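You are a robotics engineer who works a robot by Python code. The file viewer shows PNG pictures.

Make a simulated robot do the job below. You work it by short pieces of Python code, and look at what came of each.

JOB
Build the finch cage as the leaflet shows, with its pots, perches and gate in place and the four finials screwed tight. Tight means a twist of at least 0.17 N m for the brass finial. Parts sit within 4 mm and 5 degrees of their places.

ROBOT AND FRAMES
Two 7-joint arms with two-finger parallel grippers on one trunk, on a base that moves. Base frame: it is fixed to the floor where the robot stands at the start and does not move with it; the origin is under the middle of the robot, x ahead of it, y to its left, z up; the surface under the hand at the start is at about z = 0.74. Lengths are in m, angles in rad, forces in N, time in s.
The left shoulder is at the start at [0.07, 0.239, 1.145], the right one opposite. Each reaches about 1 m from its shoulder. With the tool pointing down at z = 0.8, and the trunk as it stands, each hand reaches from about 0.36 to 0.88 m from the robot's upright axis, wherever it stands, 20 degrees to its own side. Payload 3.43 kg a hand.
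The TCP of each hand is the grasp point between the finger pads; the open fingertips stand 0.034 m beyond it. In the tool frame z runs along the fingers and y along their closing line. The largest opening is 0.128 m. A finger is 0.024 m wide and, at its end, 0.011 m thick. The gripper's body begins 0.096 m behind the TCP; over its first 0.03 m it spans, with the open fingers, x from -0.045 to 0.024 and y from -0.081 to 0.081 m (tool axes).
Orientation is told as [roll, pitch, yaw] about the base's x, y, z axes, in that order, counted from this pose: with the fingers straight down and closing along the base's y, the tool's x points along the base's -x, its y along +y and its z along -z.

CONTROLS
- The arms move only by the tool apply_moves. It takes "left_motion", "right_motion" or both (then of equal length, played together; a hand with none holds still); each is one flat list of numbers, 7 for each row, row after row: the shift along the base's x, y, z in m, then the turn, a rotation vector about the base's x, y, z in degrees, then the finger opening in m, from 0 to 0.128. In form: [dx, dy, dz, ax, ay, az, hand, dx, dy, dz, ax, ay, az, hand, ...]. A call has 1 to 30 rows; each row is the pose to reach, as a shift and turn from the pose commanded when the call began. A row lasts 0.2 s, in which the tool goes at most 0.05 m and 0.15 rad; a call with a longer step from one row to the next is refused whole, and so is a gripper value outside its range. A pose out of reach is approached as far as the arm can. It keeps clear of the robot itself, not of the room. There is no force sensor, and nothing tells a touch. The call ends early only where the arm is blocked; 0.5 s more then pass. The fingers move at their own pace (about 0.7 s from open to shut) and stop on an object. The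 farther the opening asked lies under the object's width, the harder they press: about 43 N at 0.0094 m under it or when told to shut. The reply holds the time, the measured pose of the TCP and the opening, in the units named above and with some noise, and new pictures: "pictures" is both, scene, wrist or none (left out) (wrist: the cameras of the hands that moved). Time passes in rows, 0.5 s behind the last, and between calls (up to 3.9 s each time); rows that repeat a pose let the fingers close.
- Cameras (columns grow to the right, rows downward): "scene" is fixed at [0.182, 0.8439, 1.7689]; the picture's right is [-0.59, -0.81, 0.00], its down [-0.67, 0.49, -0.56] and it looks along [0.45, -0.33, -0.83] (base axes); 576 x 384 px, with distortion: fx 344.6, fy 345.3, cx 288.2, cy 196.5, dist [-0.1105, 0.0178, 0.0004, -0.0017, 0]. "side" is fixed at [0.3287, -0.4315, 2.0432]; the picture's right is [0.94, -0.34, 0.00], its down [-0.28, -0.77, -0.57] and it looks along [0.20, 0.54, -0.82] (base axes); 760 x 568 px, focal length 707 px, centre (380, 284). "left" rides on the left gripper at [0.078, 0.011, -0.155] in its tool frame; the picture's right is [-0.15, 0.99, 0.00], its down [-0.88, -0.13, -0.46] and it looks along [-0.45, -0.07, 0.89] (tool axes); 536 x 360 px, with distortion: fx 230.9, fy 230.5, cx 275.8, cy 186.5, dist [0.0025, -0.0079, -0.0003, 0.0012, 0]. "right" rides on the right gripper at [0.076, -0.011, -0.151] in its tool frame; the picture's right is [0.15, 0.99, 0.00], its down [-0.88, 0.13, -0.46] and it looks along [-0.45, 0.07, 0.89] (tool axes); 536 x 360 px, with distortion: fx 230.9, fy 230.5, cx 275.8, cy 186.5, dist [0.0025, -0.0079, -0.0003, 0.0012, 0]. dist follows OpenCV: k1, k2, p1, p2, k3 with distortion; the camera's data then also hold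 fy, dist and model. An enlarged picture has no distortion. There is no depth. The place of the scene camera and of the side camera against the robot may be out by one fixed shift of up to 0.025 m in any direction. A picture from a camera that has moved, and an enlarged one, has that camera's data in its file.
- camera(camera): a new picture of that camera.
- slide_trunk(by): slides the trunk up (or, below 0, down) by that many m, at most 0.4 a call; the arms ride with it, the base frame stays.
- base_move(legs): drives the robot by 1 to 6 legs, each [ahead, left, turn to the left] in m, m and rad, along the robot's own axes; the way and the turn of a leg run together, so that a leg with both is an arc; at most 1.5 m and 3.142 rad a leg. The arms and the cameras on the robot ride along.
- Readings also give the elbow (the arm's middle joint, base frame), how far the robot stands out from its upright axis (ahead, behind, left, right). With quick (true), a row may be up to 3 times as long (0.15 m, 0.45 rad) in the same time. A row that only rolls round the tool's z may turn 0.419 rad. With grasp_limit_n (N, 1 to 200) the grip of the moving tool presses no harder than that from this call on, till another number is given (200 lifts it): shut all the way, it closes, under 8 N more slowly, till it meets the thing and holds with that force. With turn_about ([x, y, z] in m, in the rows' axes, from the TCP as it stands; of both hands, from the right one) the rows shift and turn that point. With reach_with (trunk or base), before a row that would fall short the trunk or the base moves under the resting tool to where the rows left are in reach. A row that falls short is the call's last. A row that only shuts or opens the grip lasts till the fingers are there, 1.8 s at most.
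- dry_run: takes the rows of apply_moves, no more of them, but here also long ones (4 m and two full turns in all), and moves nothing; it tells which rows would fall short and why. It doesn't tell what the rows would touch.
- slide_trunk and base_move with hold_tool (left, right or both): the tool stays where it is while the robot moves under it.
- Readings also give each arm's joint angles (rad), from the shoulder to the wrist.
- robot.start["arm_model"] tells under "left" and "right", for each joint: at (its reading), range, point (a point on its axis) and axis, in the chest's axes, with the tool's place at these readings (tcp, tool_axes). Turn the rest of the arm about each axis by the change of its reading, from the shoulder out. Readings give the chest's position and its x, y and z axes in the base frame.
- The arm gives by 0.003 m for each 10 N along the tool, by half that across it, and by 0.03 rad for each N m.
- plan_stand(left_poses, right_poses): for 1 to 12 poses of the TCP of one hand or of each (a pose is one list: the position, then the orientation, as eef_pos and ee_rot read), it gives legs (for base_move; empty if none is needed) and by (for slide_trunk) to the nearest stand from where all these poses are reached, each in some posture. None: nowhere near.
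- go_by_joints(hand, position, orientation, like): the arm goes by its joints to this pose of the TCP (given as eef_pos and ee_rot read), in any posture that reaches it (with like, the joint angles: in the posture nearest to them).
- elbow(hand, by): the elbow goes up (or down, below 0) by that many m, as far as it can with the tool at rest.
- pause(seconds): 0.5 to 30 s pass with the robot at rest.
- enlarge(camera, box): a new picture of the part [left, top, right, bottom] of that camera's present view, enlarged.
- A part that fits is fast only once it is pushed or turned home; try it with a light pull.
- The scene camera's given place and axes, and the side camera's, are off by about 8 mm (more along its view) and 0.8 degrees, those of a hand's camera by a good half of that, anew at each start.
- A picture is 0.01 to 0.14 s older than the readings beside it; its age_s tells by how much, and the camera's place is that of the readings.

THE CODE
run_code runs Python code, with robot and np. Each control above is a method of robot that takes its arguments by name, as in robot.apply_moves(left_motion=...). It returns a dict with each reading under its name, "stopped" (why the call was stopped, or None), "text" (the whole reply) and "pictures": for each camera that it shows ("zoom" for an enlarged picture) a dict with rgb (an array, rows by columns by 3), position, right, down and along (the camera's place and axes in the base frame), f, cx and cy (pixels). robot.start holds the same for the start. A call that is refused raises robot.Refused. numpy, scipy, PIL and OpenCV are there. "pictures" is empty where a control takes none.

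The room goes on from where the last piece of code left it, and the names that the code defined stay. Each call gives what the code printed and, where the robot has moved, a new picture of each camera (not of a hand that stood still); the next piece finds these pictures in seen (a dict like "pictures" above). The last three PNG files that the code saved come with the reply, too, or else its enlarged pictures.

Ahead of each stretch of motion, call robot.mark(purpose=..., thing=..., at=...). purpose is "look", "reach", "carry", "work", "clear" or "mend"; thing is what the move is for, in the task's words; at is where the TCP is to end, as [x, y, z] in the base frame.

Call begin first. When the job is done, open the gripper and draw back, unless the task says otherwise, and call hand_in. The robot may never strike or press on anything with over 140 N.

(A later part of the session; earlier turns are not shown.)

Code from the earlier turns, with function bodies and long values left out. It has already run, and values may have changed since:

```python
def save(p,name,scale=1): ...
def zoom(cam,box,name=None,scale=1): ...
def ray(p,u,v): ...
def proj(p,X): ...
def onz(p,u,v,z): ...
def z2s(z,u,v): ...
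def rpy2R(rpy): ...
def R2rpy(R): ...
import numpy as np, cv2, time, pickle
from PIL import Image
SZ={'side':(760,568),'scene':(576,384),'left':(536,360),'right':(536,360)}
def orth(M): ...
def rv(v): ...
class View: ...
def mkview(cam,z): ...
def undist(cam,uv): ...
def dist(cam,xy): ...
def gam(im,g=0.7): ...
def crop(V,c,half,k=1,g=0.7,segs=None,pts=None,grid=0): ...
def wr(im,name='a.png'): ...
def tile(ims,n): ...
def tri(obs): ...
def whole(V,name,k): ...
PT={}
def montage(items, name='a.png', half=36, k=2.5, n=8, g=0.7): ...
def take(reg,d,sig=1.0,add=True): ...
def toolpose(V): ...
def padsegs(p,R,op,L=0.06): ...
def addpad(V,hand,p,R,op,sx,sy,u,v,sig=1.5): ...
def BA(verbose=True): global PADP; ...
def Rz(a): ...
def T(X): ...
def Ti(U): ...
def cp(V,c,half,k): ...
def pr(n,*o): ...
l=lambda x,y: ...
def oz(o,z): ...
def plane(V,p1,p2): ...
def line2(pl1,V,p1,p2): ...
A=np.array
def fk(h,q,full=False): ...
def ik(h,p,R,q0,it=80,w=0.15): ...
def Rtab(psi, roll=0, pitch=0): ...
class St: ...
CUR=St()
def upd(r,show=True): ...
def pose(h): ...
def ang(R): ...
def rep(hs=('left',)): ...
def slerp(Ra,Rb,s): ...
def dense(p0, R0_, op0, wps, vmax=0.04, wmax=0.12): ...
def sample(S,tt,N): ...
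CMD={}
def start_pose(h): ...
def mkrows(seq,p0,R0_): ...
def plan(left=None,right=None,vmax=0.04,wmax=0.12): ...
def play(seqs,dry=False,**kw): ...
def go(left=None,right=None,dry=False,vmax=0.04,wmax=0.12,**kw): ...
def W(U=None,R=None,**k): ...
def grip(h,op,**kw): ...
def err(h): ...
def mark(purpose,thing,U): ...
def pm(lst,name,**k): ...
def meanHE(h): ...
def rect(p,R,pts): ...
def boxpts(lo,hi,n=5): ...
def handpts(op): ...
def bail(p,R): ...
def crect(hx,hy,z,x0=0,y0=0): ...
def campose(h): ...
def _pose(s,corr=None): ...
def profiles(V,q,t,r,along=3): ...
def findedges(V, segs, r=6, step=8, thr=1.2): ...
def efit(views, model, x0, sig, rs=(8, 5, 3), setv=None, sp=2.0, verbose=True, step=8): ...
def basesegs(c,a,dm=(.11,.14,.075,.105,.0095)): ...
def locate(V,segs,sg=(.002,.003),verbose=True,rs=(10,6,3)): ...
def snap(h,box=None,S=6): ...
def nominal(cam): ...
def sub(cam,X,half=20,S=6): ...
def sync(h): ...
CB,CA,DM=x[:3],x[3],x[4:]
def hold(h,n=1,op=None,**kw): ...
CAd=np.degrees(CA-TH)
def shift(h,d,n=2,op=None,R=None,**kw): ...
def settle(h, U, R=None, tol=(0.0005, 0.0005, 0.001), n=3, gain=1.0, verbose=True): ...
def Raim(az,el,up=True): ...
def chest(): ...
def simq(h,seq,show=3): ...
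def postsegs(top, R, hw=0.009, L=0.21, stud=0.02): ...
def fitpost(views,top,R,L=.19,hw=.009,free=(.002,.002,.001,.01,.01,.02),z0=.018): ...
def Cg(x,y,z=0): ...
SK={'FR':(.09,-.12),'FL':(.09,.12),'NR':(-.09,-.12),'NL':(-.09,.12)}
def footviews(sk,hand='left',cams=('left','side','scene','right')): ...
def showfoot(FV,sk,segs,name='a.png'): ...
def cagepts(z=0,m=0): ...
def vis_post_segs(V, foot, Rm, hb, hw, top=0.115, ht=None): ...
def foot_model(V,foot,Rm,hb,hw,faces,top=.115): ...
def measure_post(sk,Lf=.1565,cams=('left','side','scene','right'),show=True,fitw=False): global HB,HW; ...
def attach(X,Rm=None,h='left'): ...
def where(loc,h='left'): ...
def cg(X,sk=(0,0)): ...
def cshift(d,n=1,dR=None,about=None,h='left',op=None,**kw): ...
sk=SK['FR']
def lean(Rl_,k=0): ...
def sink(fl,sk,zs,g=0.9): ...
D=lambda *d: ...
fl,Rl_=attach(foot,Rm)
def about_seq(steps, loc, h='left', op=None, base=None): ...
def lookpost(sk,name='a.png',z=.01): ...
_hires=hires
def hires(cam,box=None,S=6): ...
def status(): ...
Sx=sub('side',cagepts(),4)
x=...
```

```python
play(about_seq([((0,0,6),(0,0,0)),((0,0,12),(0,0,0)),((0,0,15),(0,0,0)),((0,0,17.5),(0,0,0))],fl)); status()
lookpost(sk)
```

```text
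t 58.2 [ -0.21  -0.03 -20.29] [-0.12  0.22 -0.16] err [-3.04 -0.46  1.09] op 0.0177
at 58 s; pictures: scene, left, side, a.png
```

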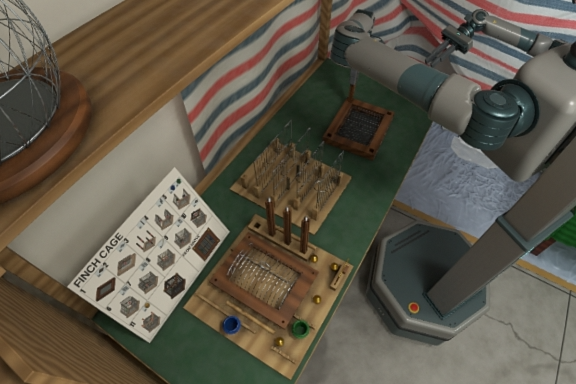

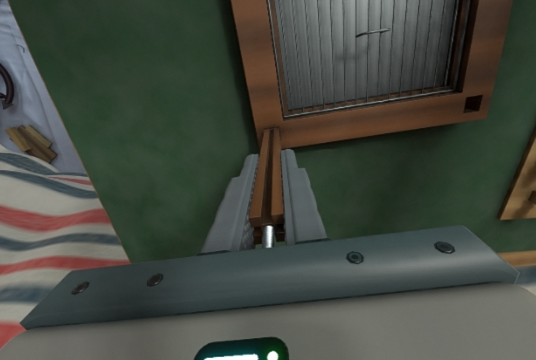

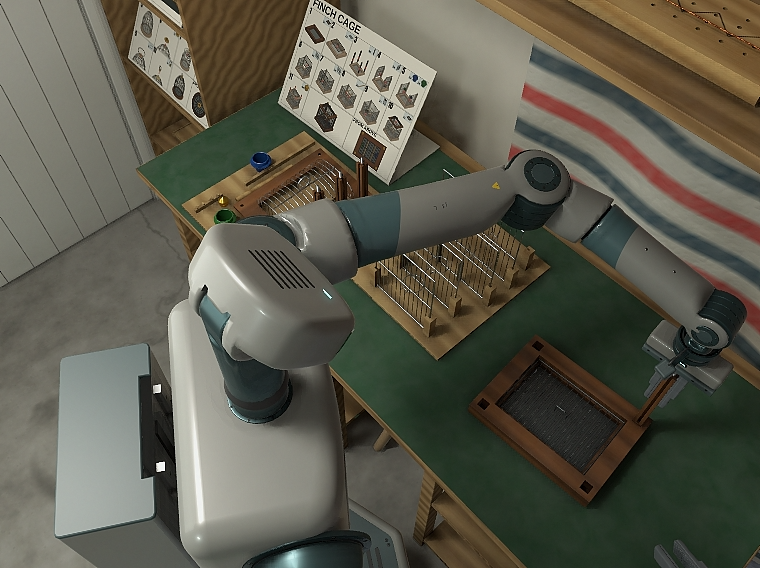

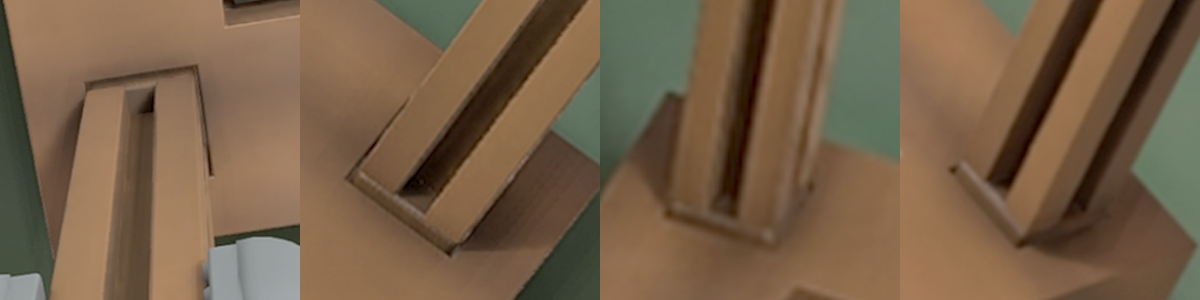

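```python
play(about_seq([((0,0,-3),(0,0,0)),((0,0,-6),(0,0,0))],fl)); status()
def fetch_post(n,via=()):
    t=T(PT[n]); t[:2]+=[.0003,.0001]; u=T(CMD['left'][0])
    mark('clear','post',(u[0],u[1],1.04)); grip('left',.034)
    mark('reach','post',(t[0],t[1],.903))
    go(left=[W((u[0],u[1],1.045),r=.02,v=.04),*via,W((t[0],t[1],1.05),Rtab(.3),op=.04,r=.025),W((t[0],t[1],.903),op=.032,v=.035)],vmax=.045); rep()
    e=A([t[0],t[1],.903])-T(pose('left')[0]); pc,Rc=CMD['left']; pn=pc+Ti(e*[.8,.8,.5])
    play({'left':[(pn,Rc,.028),(pn,Rc,.02),(pn,Rc,0),(pn,Rc,0)]}); rep()
    p,R=pose('left'); return p[2]-.7465
Lf=fetch_post('p3'); print(Lf)
Sx=sub('side',[Cg(*sk),Cg(*sk,.21)],12); Rx=sub('right',[Cg(*sk),Cg(*sk,.21)]+cagepts(),8); locate(Rx,basesegs(CB,CA,DM))
t_,R_,hw=fitpost([Sx,Rx],Cg(*sk,.209),Rtab(CAd),L=.185); print((cg(t_,sk)*1000).round(2),ang(R_))
ps=postsegs(Cg(*sk,.209),Rtab(CAd),.0089,.191,.018)
wr(tile([crop(Sx,Sx.proj(Cg(*sk,.11))[0],(250,280),1.2,segs=ps),crop(Rx,Rx.proj(Cg(*sk,.11))[0],(250,280),1.2,segs=ps)],2))
```

```text
t 58.9 [ -1.38  -0.25 -23.19] [-0.23  0.33 -0.22] err [-3.9  -0.44  4.19] op 0.0177
left t=65.8 T [0.8167 0.2815 0.9051] rpy [0.29 0.17 0.16] op 0.0324 q [1.824, 1.883, -2.07, 1.862, 1.415, -1.349, 0.539] elb [0.513 0.419 1.221] chest z 1.2616
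left t=66.9 T [0.8194 0.2821 0.9027] rpy [0.11 0.17 0.1 ] op 0.0175 q [1.824, 1.878, -2.073, 1.852, 1.421, -1.344, 0.532] elb [0.52  0.422 1.222] chest z 1.2616
0.1561999999999999
  efit n,med|e|,inl: [('right', 462, 0.35, 0.97)]
  efit n,med|e|,inl: [('side', 81, 0.19, 0.96), ('right', 119, 0.12, 0.98)]
[  0.43  -0.11 209.  ] [0.0343 0.0154 3.3547]
at 67 s; pictures: scene, left, side, a.png
```

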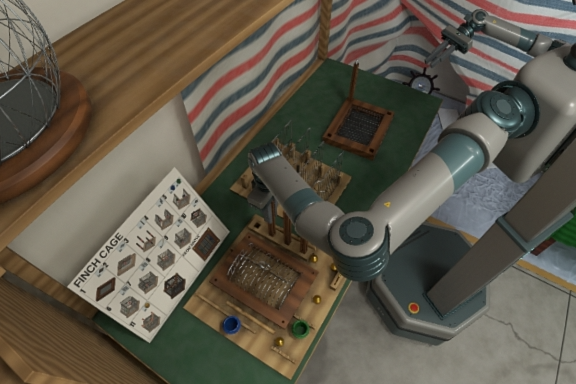

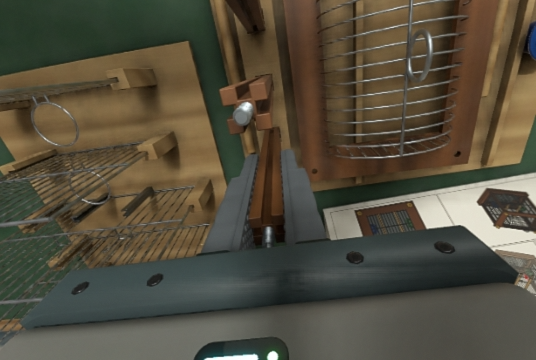

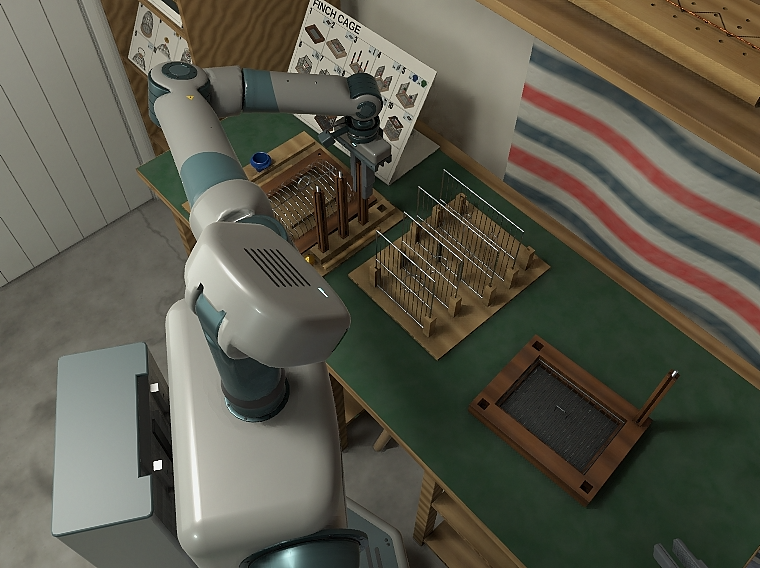

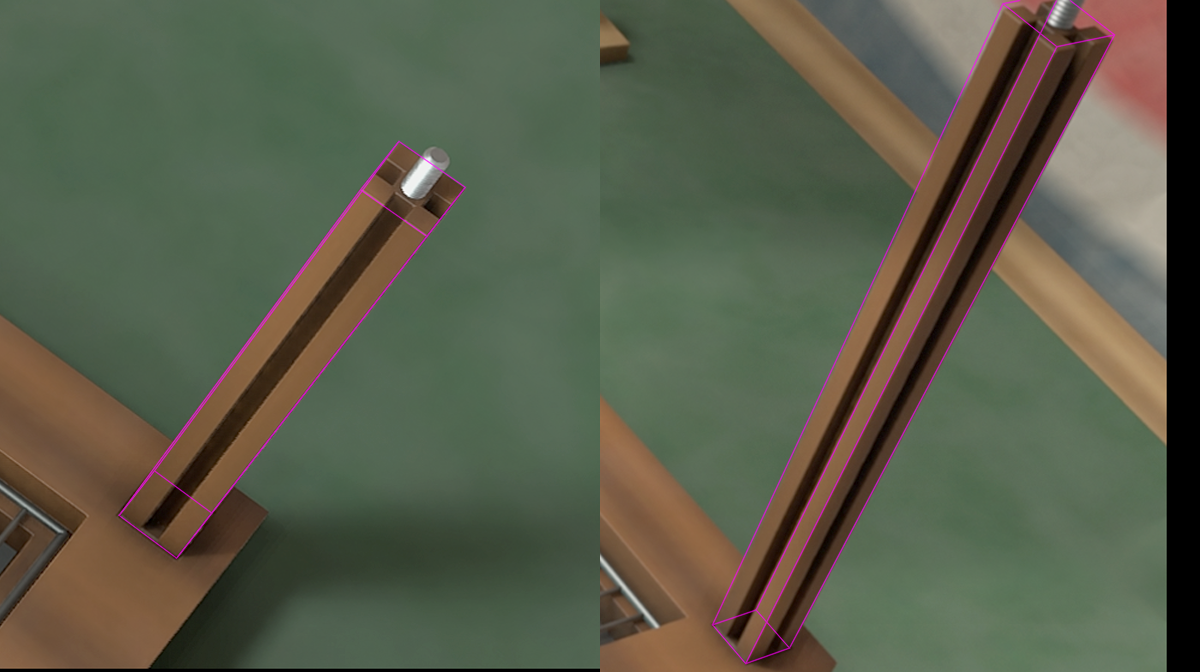

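```python
def carry_post(key,Lf,lead=(-1,1),tilt=4,via=()):
    sk=SK[key]; u=T(CMD['left'][0]); Rt=rv(Rz(CA)@np.radians([-tilt*lead[1],tilt*lead[0],0]))@Rtab(CAd)
    pe=Cg(sk[0]-.0025*lead[0],sk[1]-.0025*lead[1],.005)-Rt@[0,0,Lf]; e=T(pe)
    mark('carry','post',(*T(Cg(*sk))[:2],.907))
    sq=plan(left=[W((u[0],u[1],.94),v=.025,r=.01),W((u[0],u[1],1.095),r=.035),*via,W((e[0],e[1],e[2]+.06),Rt,r=.03),dict(p=pe,v=.02)],vmax=.045)
    play(sq); rep(); return sk
sk=carry_post('FL',Lf,via=[W((.845,.17,1.108),r=.04),W((.845,-.11,1.108),r=.04)])
foot,Rm,off,tl=measure_post(sk,Lf)
```

```text
left t=72.5 T [ 0.8544 -0.2006  0.9334] rpy [-3.84 -3.78  4.4 ] op 0.0175 q [1.503, 0.915, -1.742, 1.95, 1.368, -1.316, 1.665] elb [0.802 0.145 1.24 ] chest z 1.2646
  efit n,med|e|,inl: [('left', 65, 0.29, 0.88), ('side', 77, 0.35, 0.97), ('scene', 38, 0.43, 0.76), ('right', 118, 0.34, 0.9)]
  foot-socket (cage mm) [-0.03  0.78  5.54] lean deg [-3.79 -3.68 -0.24] | vs readings [0.53 0.67 0.31] sd [0.13 0.14 0.32]
at 72 s; pictures: scene, left, side, a.png
```

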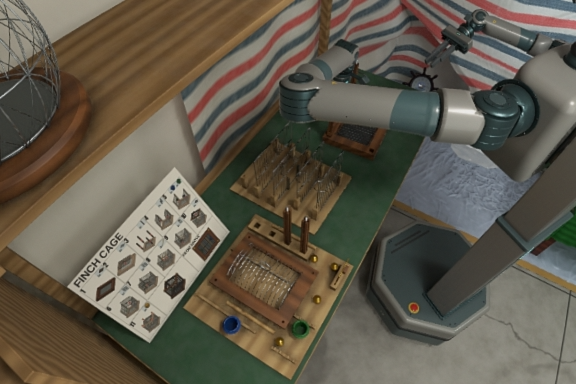

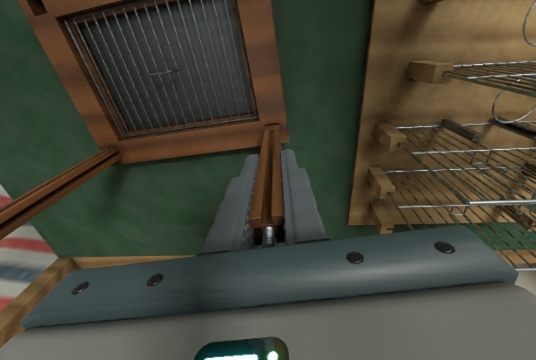

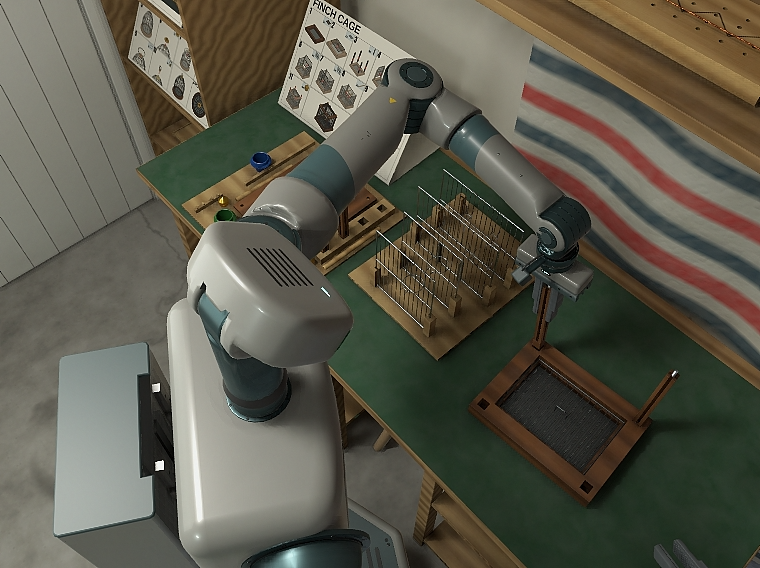

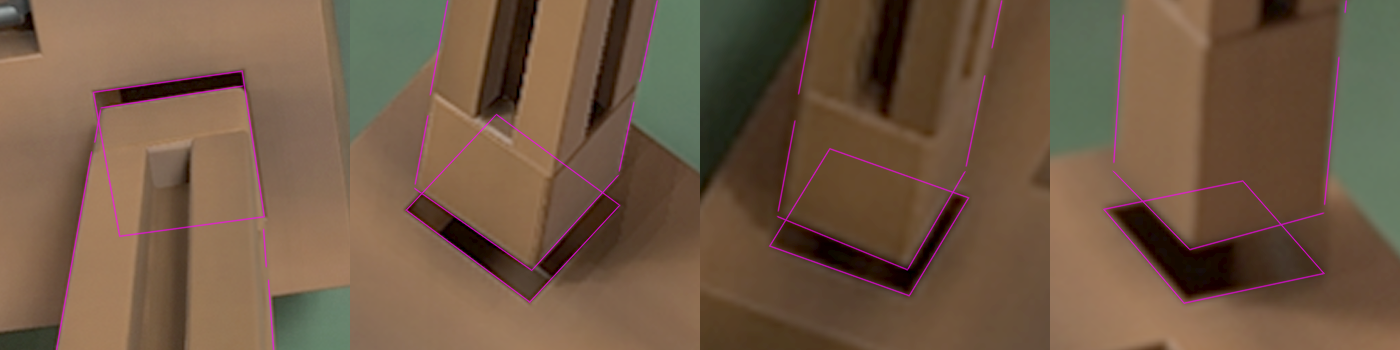

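```python
def dip(off,lead=(-1,1)):
    o=off*1000; a=A([-2*lead[0],-2*lead[1]])-o[:2]; b=A([2.2*lead[0],2.2*lead[1]])-o[:2]; Z=(0,0,0); dz=-o[2]
    play(about_seq([((*a,dz+2.5),Z),((*a,dz+.5),Z),((*a,dz-.3),Z),((*(a+b)/2,dz-.4),Z),((*b,dz-.5),Z)],fl)); status()
fl,Rl_=attach(foot,Rm); mark('work','post',(*T(Cg(*sk))[:2],.907))
dip(off); foot,Rm,off,tl=measure_post(sk,Lf)
```

```text
t 73.9 [-0.18  0.21  0.05] [-3.73 -3.8  -0.07] err [-0.81  0.01  0.84] op 0.0175
  efit n,med|e|,inl: [('left', 62, 0.12, 0.89), ('side', 76, 0.38, 0.93), ('scene', 40, 0.6, 0.68), ('right', 115, 0.4, 0.93)]
  foot-socket (cage mm) [-0.18 -0.18 -0.37] lean deg [-3.71 -3.96 -0.09] | vs readings [ 0.57  0.28 -0.11] sd [0.14 0.13 0.39]
at 74 s; pictures: scene, left, side, a.png
```

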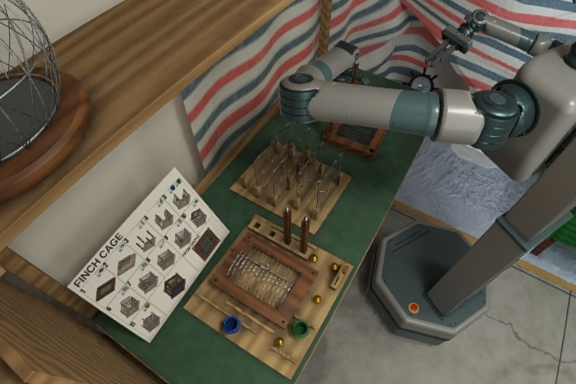

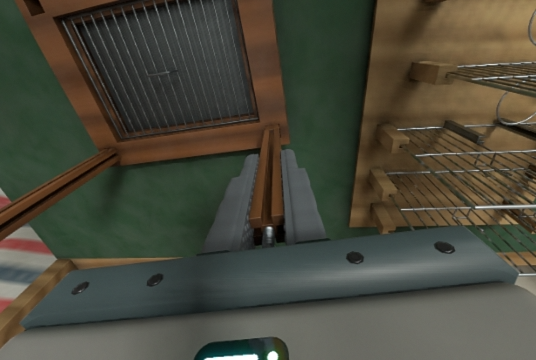

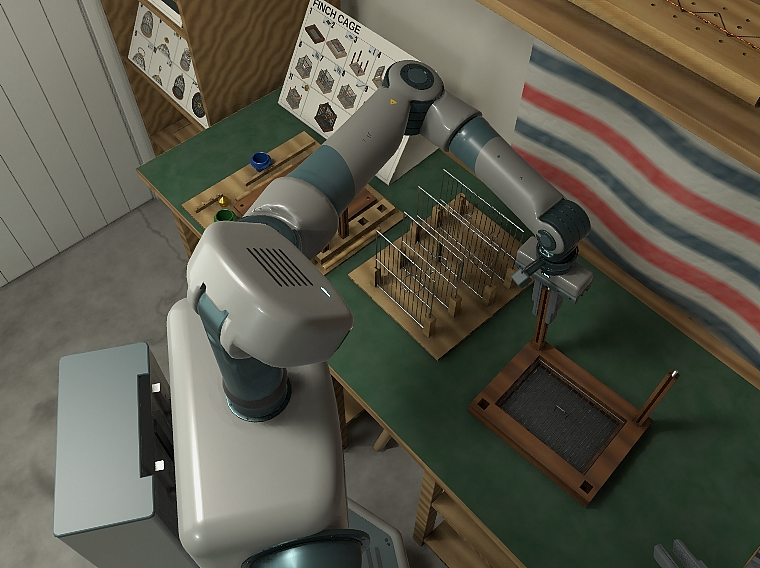

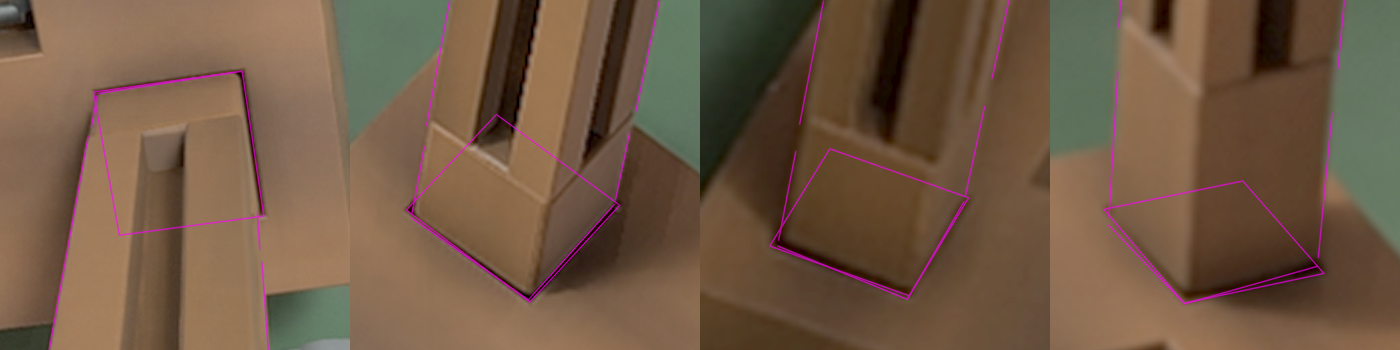

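```python
def seat(lead=(-1,1)):
    l=np.degrees(lean(Rl_)); Z=(0,0,0)
    play(about_seq([((.3*lead[0],.3*lead[1],-2.5),Z),((0,0,-5.5),-l*.25)],fl)); status()
    if cg(where(fl),sk)[2]>-.003: print('NOT IN'); return False
    l=np.degrees(lean(Rl_)); b=-1.6*A(lead); z=cg(where(fl),sk)[2]*1000
    play(about_seq([((*b*.4,-3),-l*.45),((*b*.8,-6),-l*.85),((*b,-11),-l),((*b,-16),-l),((*b,-25.5-z),-l)],fl)); status()
    return cg(where(fl),sk)[2]<-.0212
fl,Rl_=attach(foot,Rm); ok=seat(); lookpost(sk); print(ok)
```

```text
t 74.7 [ 1.25 -1.05 -6.14] [-2.91 -3.73 -0.06] err [-1.41 -0.57  0.42] op 0.0175
t 76.1 [  0.05  -0.74 -23.07] [ 0.81  0.68 -0.14] err [-2.32 -0.95  2.92] op 0.0175
True
at 76 s; pictures: scene, left, side, a.png
```

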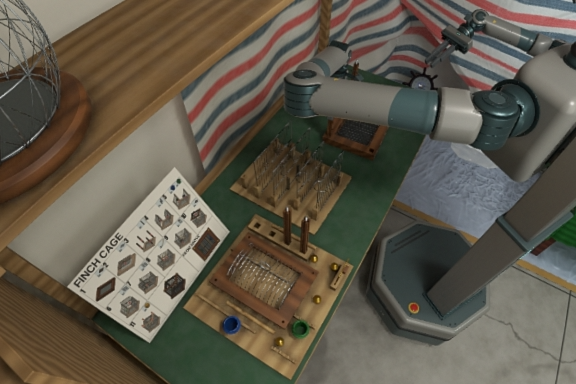

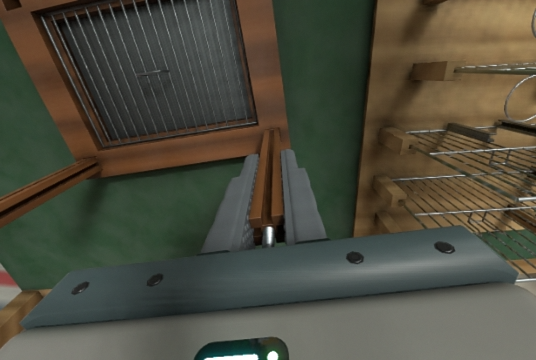

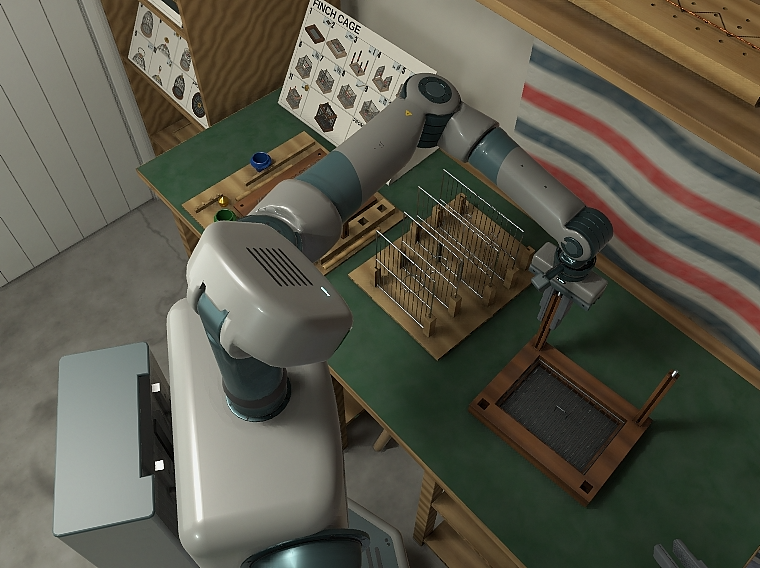

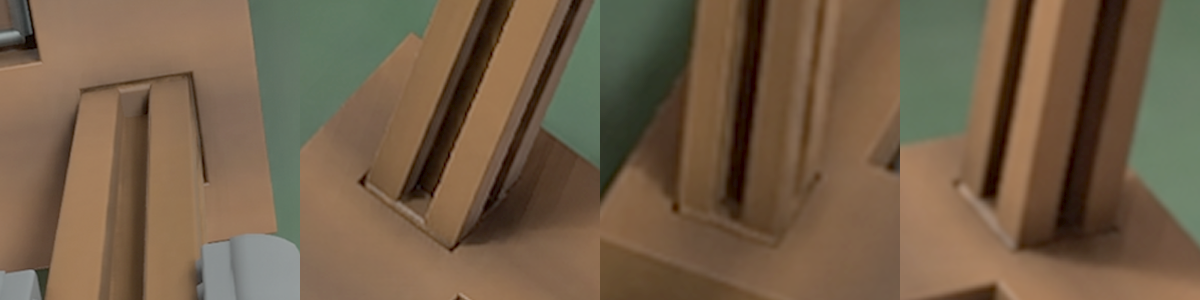

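```python
Lf=fetch_post('p2',via=[W((.85,0,1.05),r=.1)]); print(Lf)
sk=carry_post('NR',Lf,via=[W((.775,.17,1.108),r=.04),W((.78,-.11,1.108),r=.06)])
foot,Rm,off,tl=measure_post(sk,Lf)
```

```text
left t=82.2 T [0.7581 0.2792 0.907 ] rpy [-0.06 -0.11  0.39] op 0.0317 q [1.721, 2.005, -1.993, 2.028, 1.384, -1.339, 0.585] elb [0.464 0.433 1.226] chest z 1.2606
left t=83.5 T [0.7589 0.2834 0.9038] rpy [-0.17  0.    0.39] op 0.0175 q [1.719, 2.004, -1.998, 2.012, 1.388, -1.33, 0.571] elb [0.464 0.433 1.226] chest z 1.2606
0.1573
left t=89.8 T [ 0.6914 -0.4585  0.9349] rpy [-4.01 -4.13  4.57] op 0.0175 q [1.379, 0.269, -1.576, 1.787, 1.278, -1.532, 2.119] elb [ 0.791 -0.125  1.187] chest z 1.2651
  efit n,med|e|,inl: [('left', 70, 0.25, 0.67), ('side', 67, 0.62, 0.75), ('scene', 38, 1.38, 0.47), ('right', 103, 0.57, 0.91)]
  foot-socket (cage mm) [-1.94 -2.91  4.92] lean deg [-3.87 -3.87 -0.31] | vs readings [ 0.38  1.6  -0.81] sd [0.17 0.12 0.61]
at 90 s; pictures: scene, left, side, a.png
```

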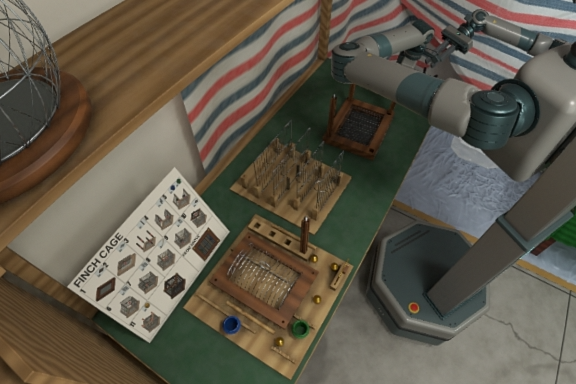

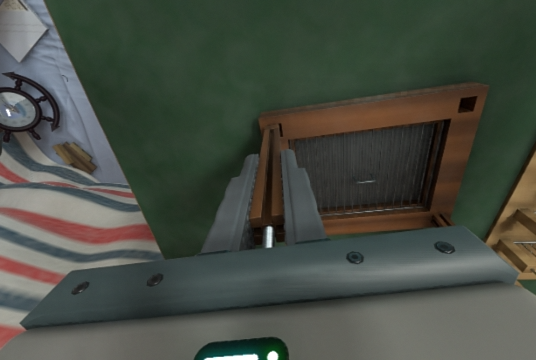

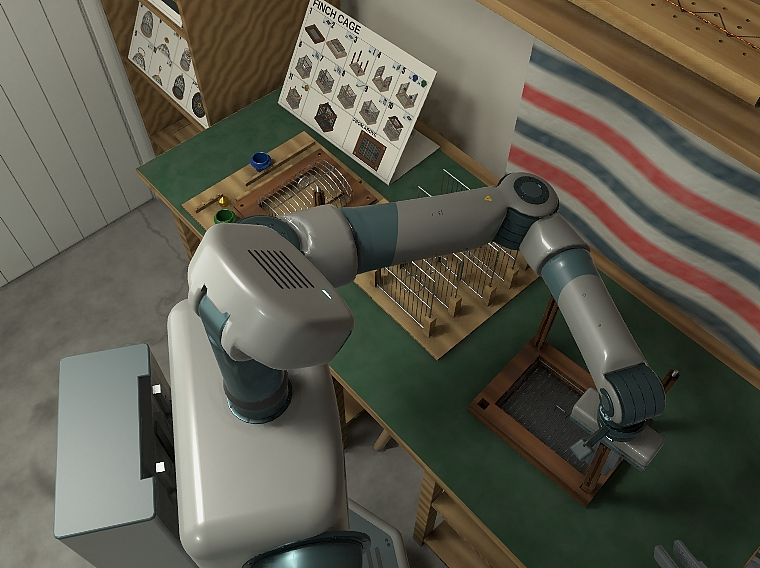

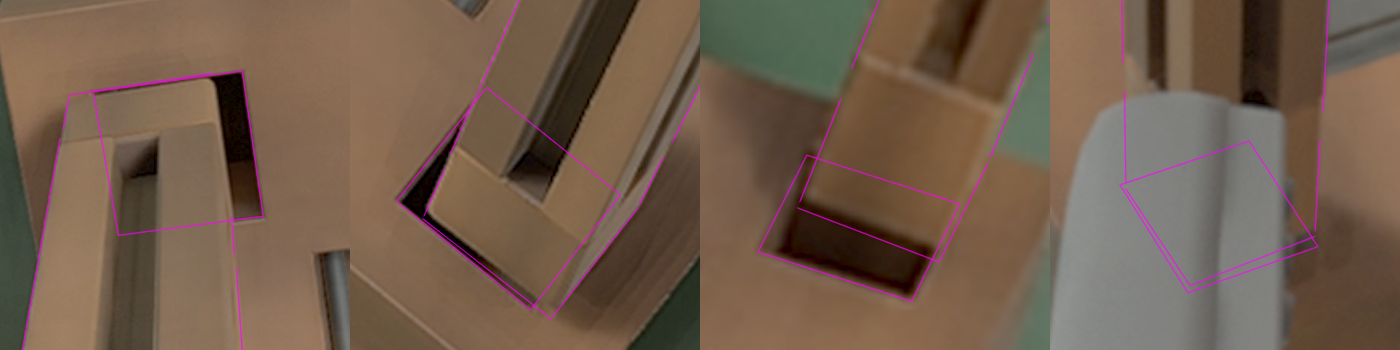

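```python
foot,Rm,off,tl=measure_post(sk,.1555,cams=('left','side','scene'))
```

```text
efit n,med|e|,inl: [('left', 66, 1.05, 0.48), ('side', 66, 0.19, 0.94), ('scene', 34, 0.2, 0.59)]
  foot-socket (cage mm) [-1.84 -2.87  6.66] lean deg [-3.82 -3.87 -0.16] | vs readings [ 0.63  1.54 -0.86] sd [0.21 0.13 0.59]
at 90 s; pictures: a.png
```

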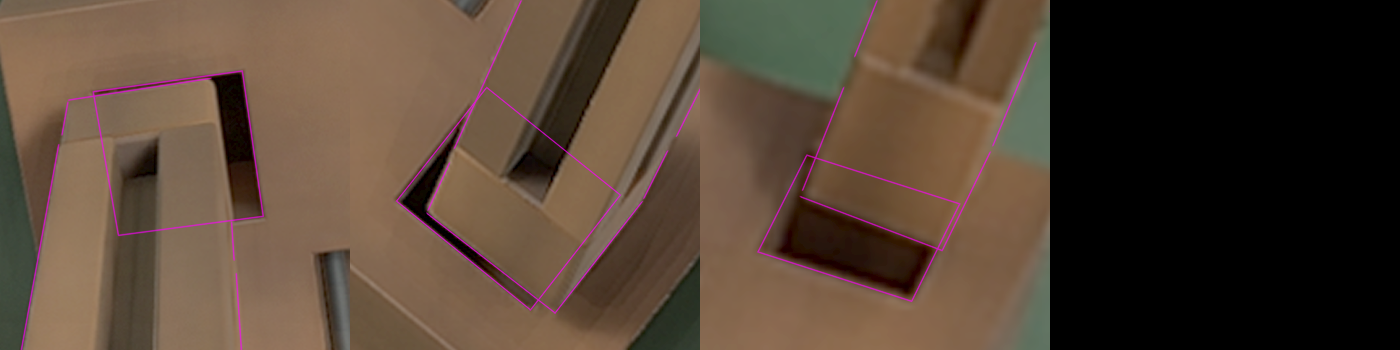

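```python
def seat(lead=(-1,1)):
    l=np.degrees(lean(Rl_)); Z=(0,0,0)
    play(about_seq([((.3*lead[0],.3*lead[1],-2.5),Z),((0,0,-5.5),-l*.25)],fl)); status()
    if cg(where(fl),sk)[2]>-.003: print('NOT IN'); return False
    l=l*.72; b=-1.4*A(lead); z=cg(where(fl),sk)[2]*1000
    play(about_seq([((*b*.4,-3),-l*.45),((*b*.8,-6),-l*.85),((*b,-11),-l),((*b,-16),-l),((*b,-26-z),-l)],fl)); status()
    return cg(where(fl),sk)[2]<-.0212
fl,Rl_=attach(foot,Rm); mark('work','post',(*T(Cg(*sk))[:2],.907))
dip(off); foot,Rm,off,tl=measure_post(sk,.1558,cams=('left','side','scene'))
```

```text
t 91.3 [1.48 0.85 1.6 ] [-4.34 -4.1  -0.25] err [-2.05 -2.05  2.67] op 0.0175
  efit n,med|e|,inl: [('left', 74, 0.35, 0.68), ('side', 66, 0.64, 0.7), ('scene', 35, 0.28, 0.69)]
  foot-socket (cage mm) [1.25 0.52 0.84] lean deg [-4.36 -3.91 -0.18] | vs readings [ 0.41  1.21 -1.34] sd [0.25 0.14 0.68]
at 91 s; pictures: scene, left, side, a.png
```

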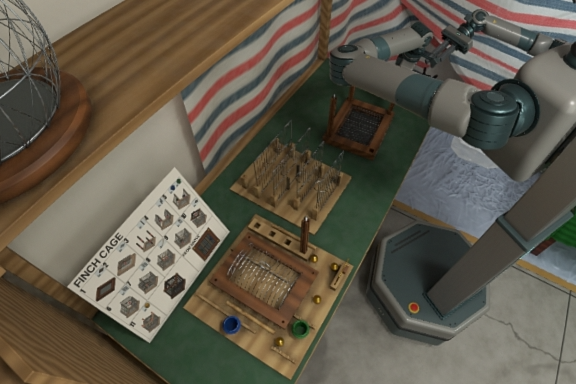

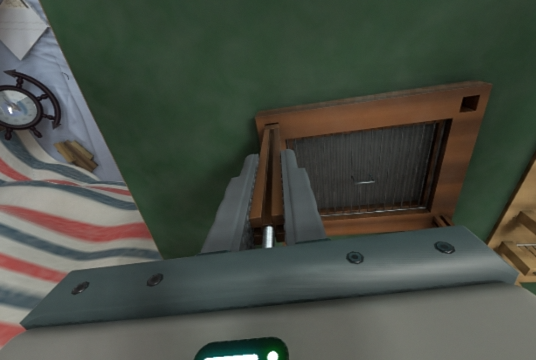

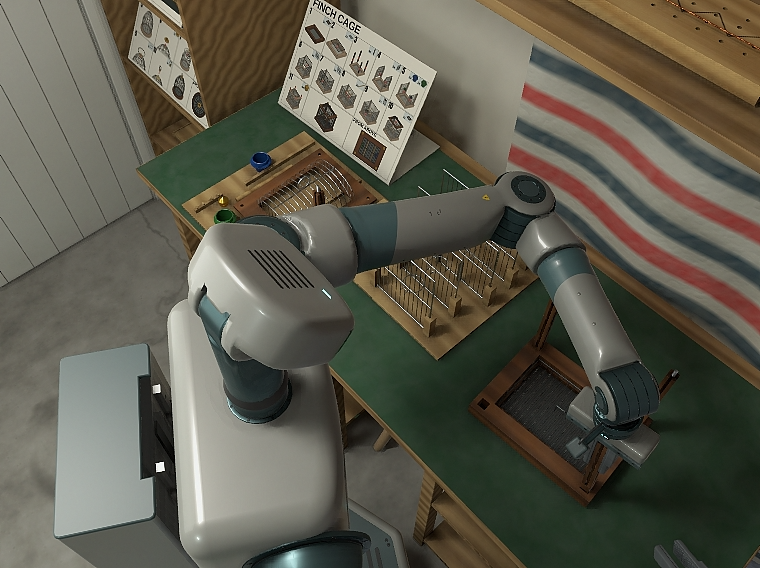

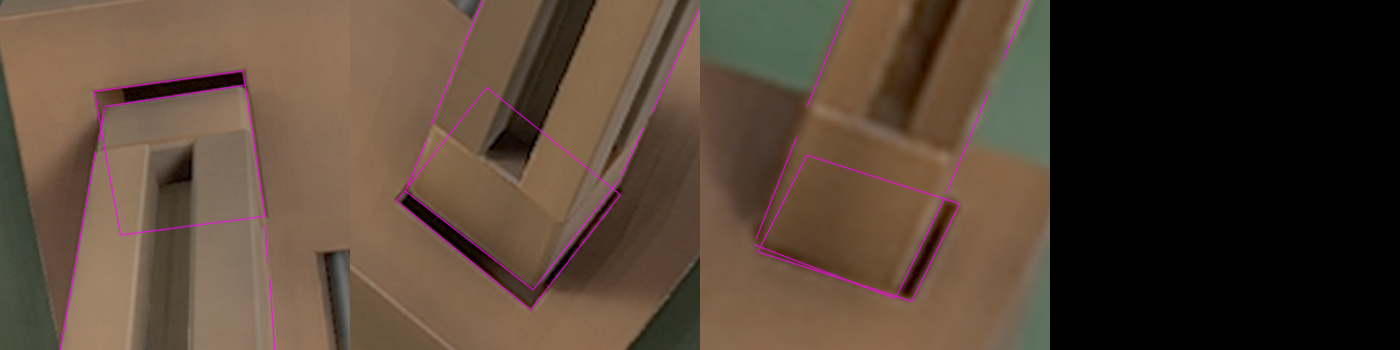

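```python
fl,Rl_=attach(foot,Rm); Z=(0,0,0)
play(about_seq([((-1,0,-.3),Z),((-2,0,-.7),Z)],fl)); status()
foot,Rm,off,tl=measure_post(sk,.1565,cams=('left','side','scene'))
```

```text
t 92.1 [-0.94  1.44  0.28] [-4.36 -4.08 -0.13] err [-2.8  -1.2   2.77] op 0.0175
  efit n,med|e|,inl: [('left', 69, 0.55, 0.71), ('side', 72, 0.24, 0.72), ('scene', 38, 0.33, 0.63)]
  foot-socket (cage mm) [-0.63  0.34  0.14] lean deg [-4.54 -4.07 -0.2 ] | vs readings [ 0.76  0.19 -0.77] sd [0.23 0.14 0.63]
at 92 s; pictures: scene, side, a.png
```

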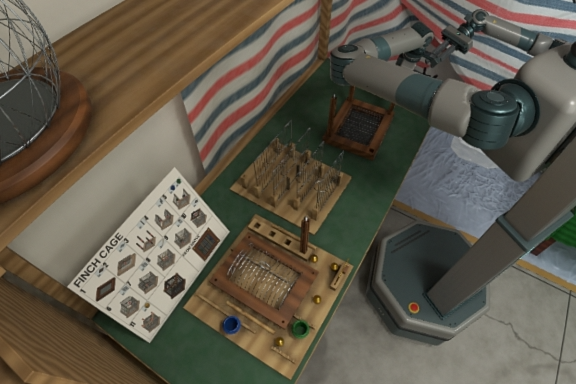

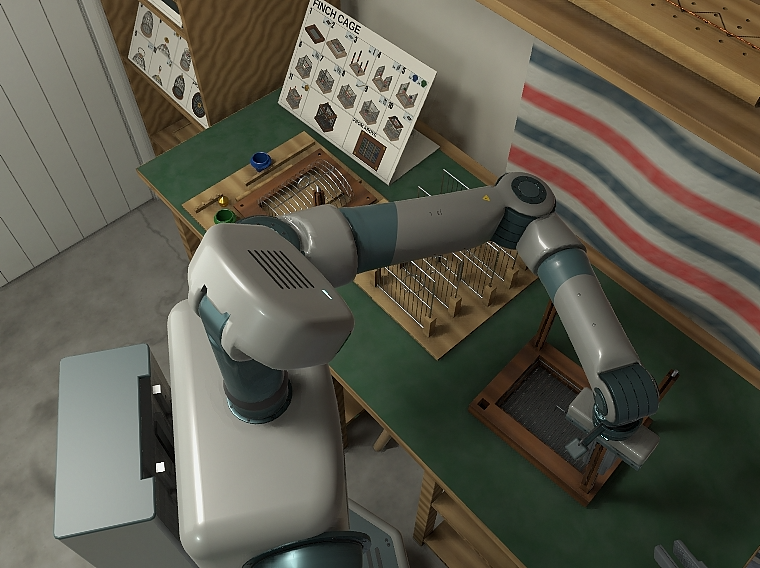

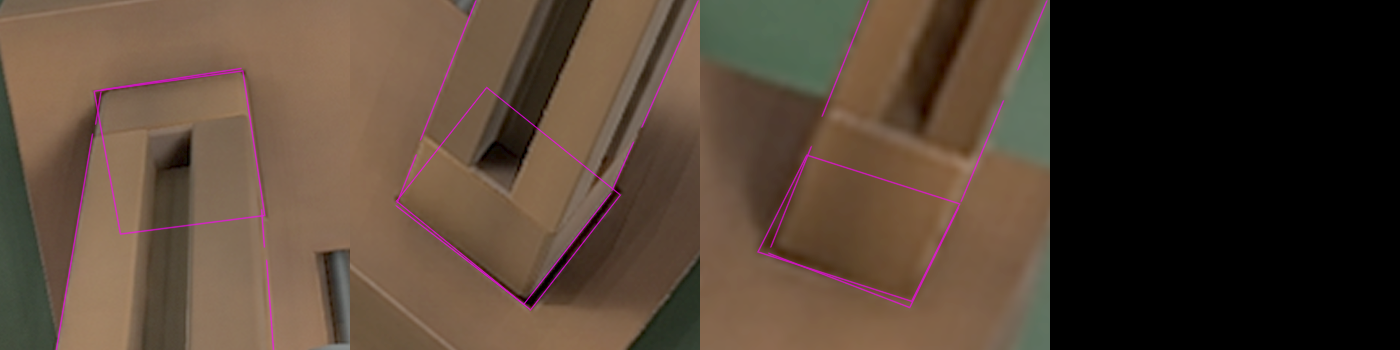

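```python
fl,Rl_=attach(foot,Rm); ok=seat(); lookpost(sk,'b.png'); print(ok)
if ok:
    Lf=fetch_post('p1',via=[W((.80,0,1.05),r=.12)]); print(Lf)
    sk=carry_post('NL',Lf,via=[W((.77,.16,1.108),r=.05),W((.77,-.10,1.108),r=.05)])
    foot,Rm,off,tl=measure_post(sk,Lf-.0007)
```

```text
t 92.8 [-0.17 -0.7  -0.45] [-3.74 -3.44 -0.2 ] err [-3.39 -1.36  7.6 ] op 0.0175
NOT IN
False
at 93 s; pictures: scene, side, b.png
```

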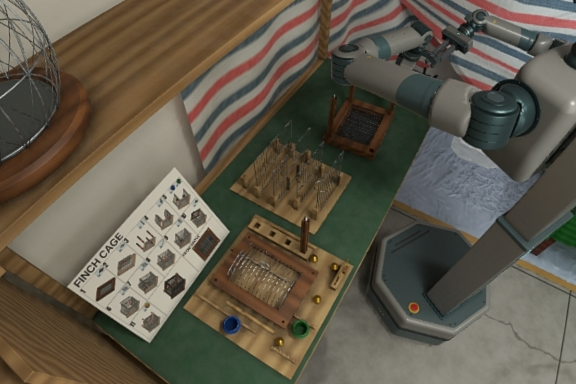

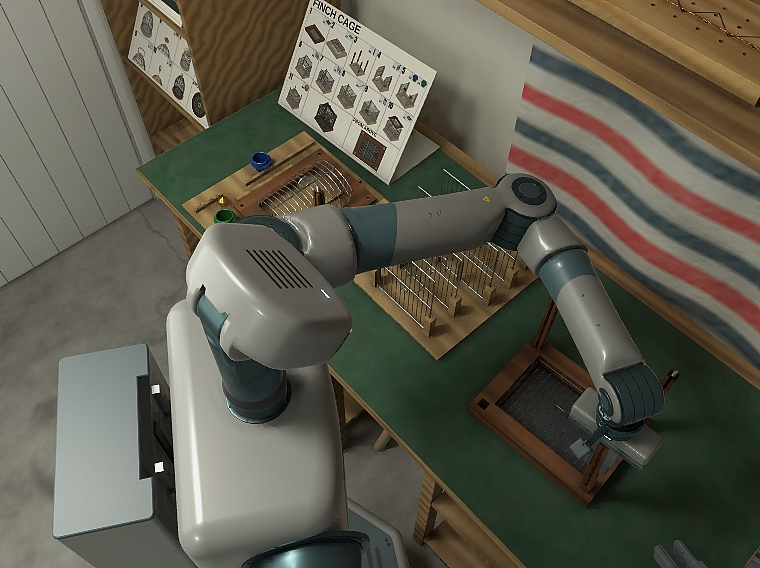

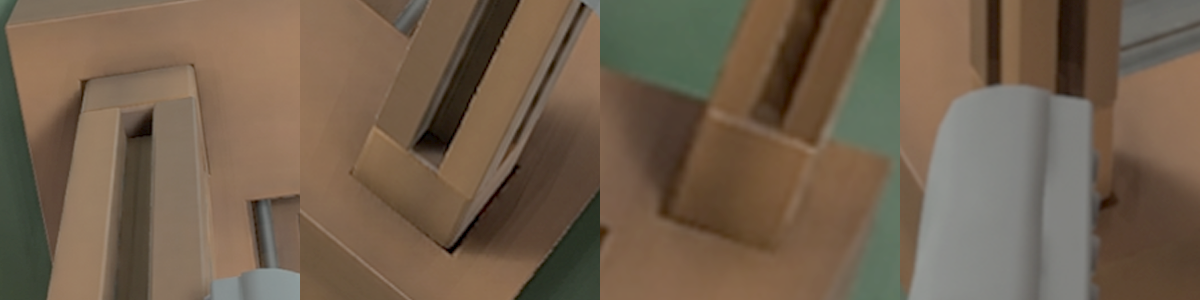

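```python
foot,Rm,off,tl=measure_post(sk,.156,cams=('left','side','scene'),show=False)
ims=[]
for cam in ('left','side','scene'):
    cc=Cg(*sk,.002); V=sub(cam,[cc],8); locate(V,basesegs(CB,CA,DM),(.001,.001),False); k=np.linalg.norm(cc-V.pose()[0])/V.f; half=.017/k; ims.append(crop(V,V.proj(cc)[0],half,270/half,g=.55,pts=[Cg(sk[0]+a*DM[4],sk[1]+b*DM[4]) for a in (1,-1) for b in (1,-1)]))
wr(tile(ims,3))
Sx=sub('side',cagepts(),4)
def basefit(Sx):
    x,sd=efit([Sx],lambda x,V:basesegs(CB+[x[0],x[1],0],CA+x[2],DM),np.zeros(3),[.003,.003,.02]); print('base moved',(T([x[0],x[1],0])*1000).round(2),np.degrees(x[2]).round(2)); return x
x=basefit(Sx)
```

```text
efit n,med|e|,inl: [('left', 75, 0.28, 0.72), ('side', 68, 0.42, 0.93), ('scene', 36, 0.63, 0.69)]
  foot-socket (cage mm) [-0.28  0.43 -0.03] lean deg [-3.53 -3.47 -0.12] | vs readings [ 0.59  1.29 -0.86] sd [0.24 0.12 0.71]
  efit n,med|e|,inl: [('side', 459, 0.16, 0.88)]
base moved [-0.01 -0.04  0.  ] -0.03
at 93 s; pictures: a.png
```

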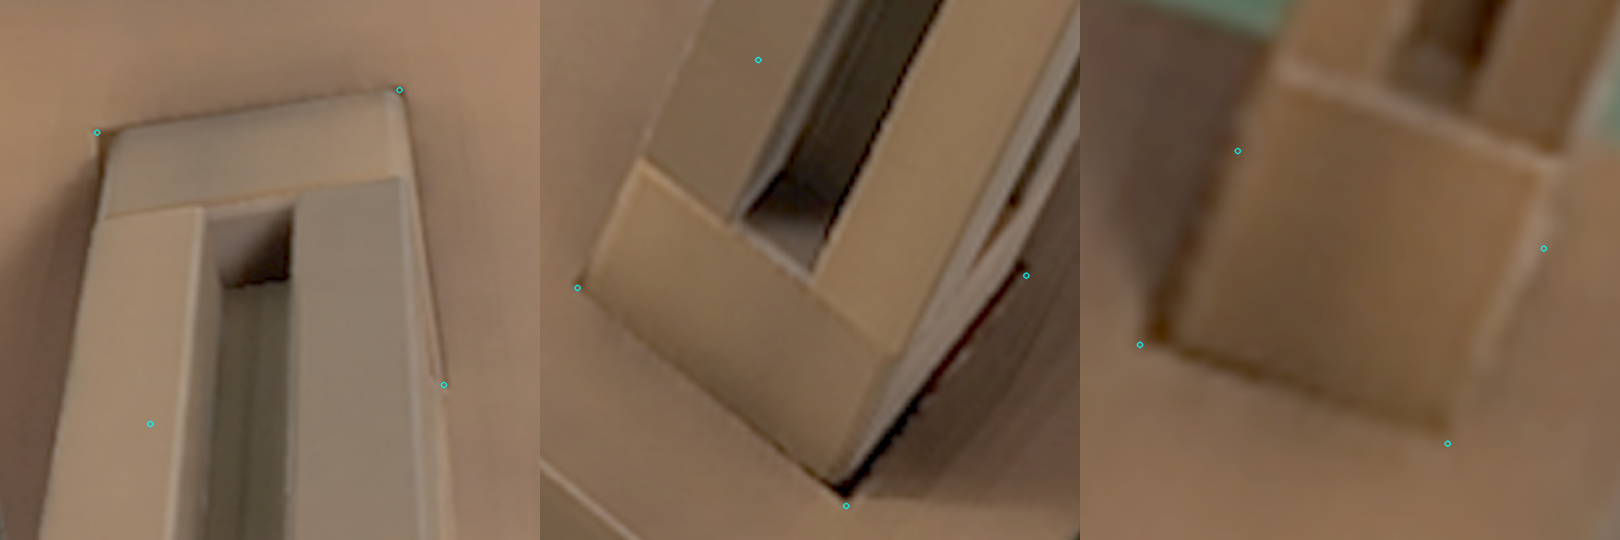

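```python
fl,Rl_=attach(foot,Rm)
play(about_seq([((.6,-.6,1.5),(.3,.3,1.2)),((1.2,-1.2,2),(.6,.6,-1.0)),((1.2,-1.2,1),(.8,.8,.2))],fl)); status()
```

```text
t 93.9 [ 0.42  0.99 -5.11] [-1.98 -2.27  0.07] err [-2.77 -1.59  1.72] op 0.0175
at 94 s; pictures: scene, left, side
```

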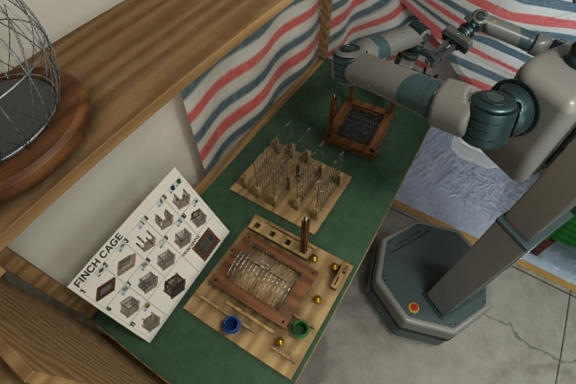

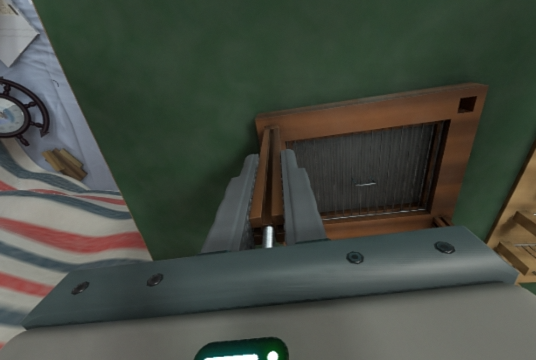

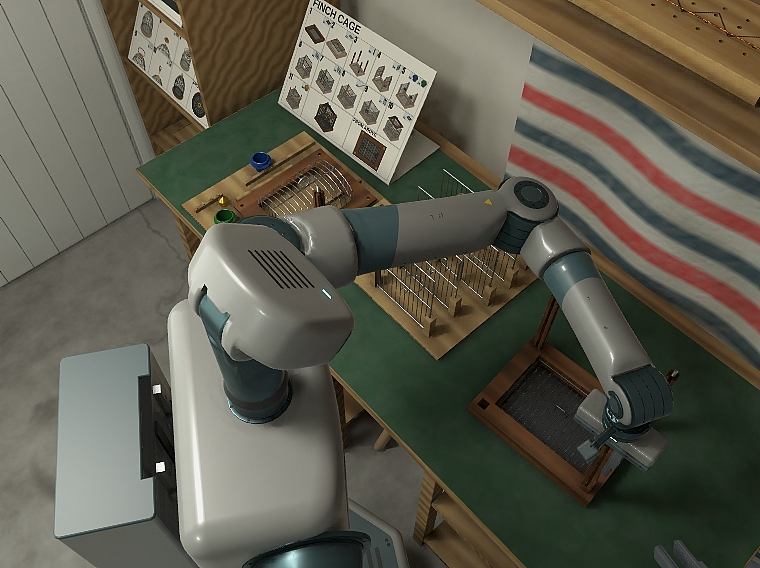

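```python
def seat2(b=(0,0)):
    l=np.degrees(lean(Rl_))*.95; b=A(b,float); z=cg(where(fl),sk)[2]*1000
    play(about_seq([((*b*.4,-3),-l*.5),((*b*.8,-7),-l*.9),((*b,-12),-l),((*b,-17),-l),((*b,-26-z),-l)],fl)); status()
    return cg(where(fl),sk)[2]<-.0212
ok=seat2(); lookpost(sk,'b.png'); print(ok)
if ok:
    Lf=fetch_post('p1',via=[W((.80,0,1.05),r=.12)]); print(Lf)
    sk=carry_post('NL',Lf,via=[W((.77,.16,1.108),r=.05),W((.77,-.10,1.108),r=.05)])
    foot,Rm,off,tl=measure_post(sk,Lf-.0007)
```

```text
t 95.1 [  0.48   1.16 -23.98] [-0.09  0.02  0.13] err [-2.37 -1.4   3.81] op 0.0175
True
left t=102.5 T [0.699  0.2812 0.9066] rpy [0.17 0.23 0.1 ] op 0.0315 q [1.461, 2.089, -1.881, 2.173, 1.379, -1.21, 0.632] elb [0.426 0.437 1.269] chest z 1.2575
left t=103.7 T [0.6992 0.2811 0.9033] rpy [0.29 0.   0.1 ] op 0.0178 q [1.459, 2.089, -1.887, 2.175, 1.368, -1.203, 0.637] elb [0.426 0.437 1.269] chest z 1.2575
0.15679999999999994
left t=109.3 T [ 0.676  -0.217   0.9352] rpy [-3.78 -3.95  4.57] op 0.0178 q [1.157, 0.791, -1.381, 2.409, 1.196, -1.695, 2.157] elb [0.795 0.105 1.133] chest z 1.2573
  efit n,med|e|,inl: [('left', 63, 0.14, 0.98), ('side', 72, 1.55, 0.22), ('scene', 26, 0.45, 0.62), ('right', 125, 0.23, 0.92)]
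  foot-socket (cage mm) [ 2.11 -1.84  6.48] lean deg [-3.78 -4.33 -0.18] | vs readings [ 1.34  0.15 -0.67] sd [0.12 0.13 0.33]
at 109 s; pictures: scene, left, side, b.png, a.png
```

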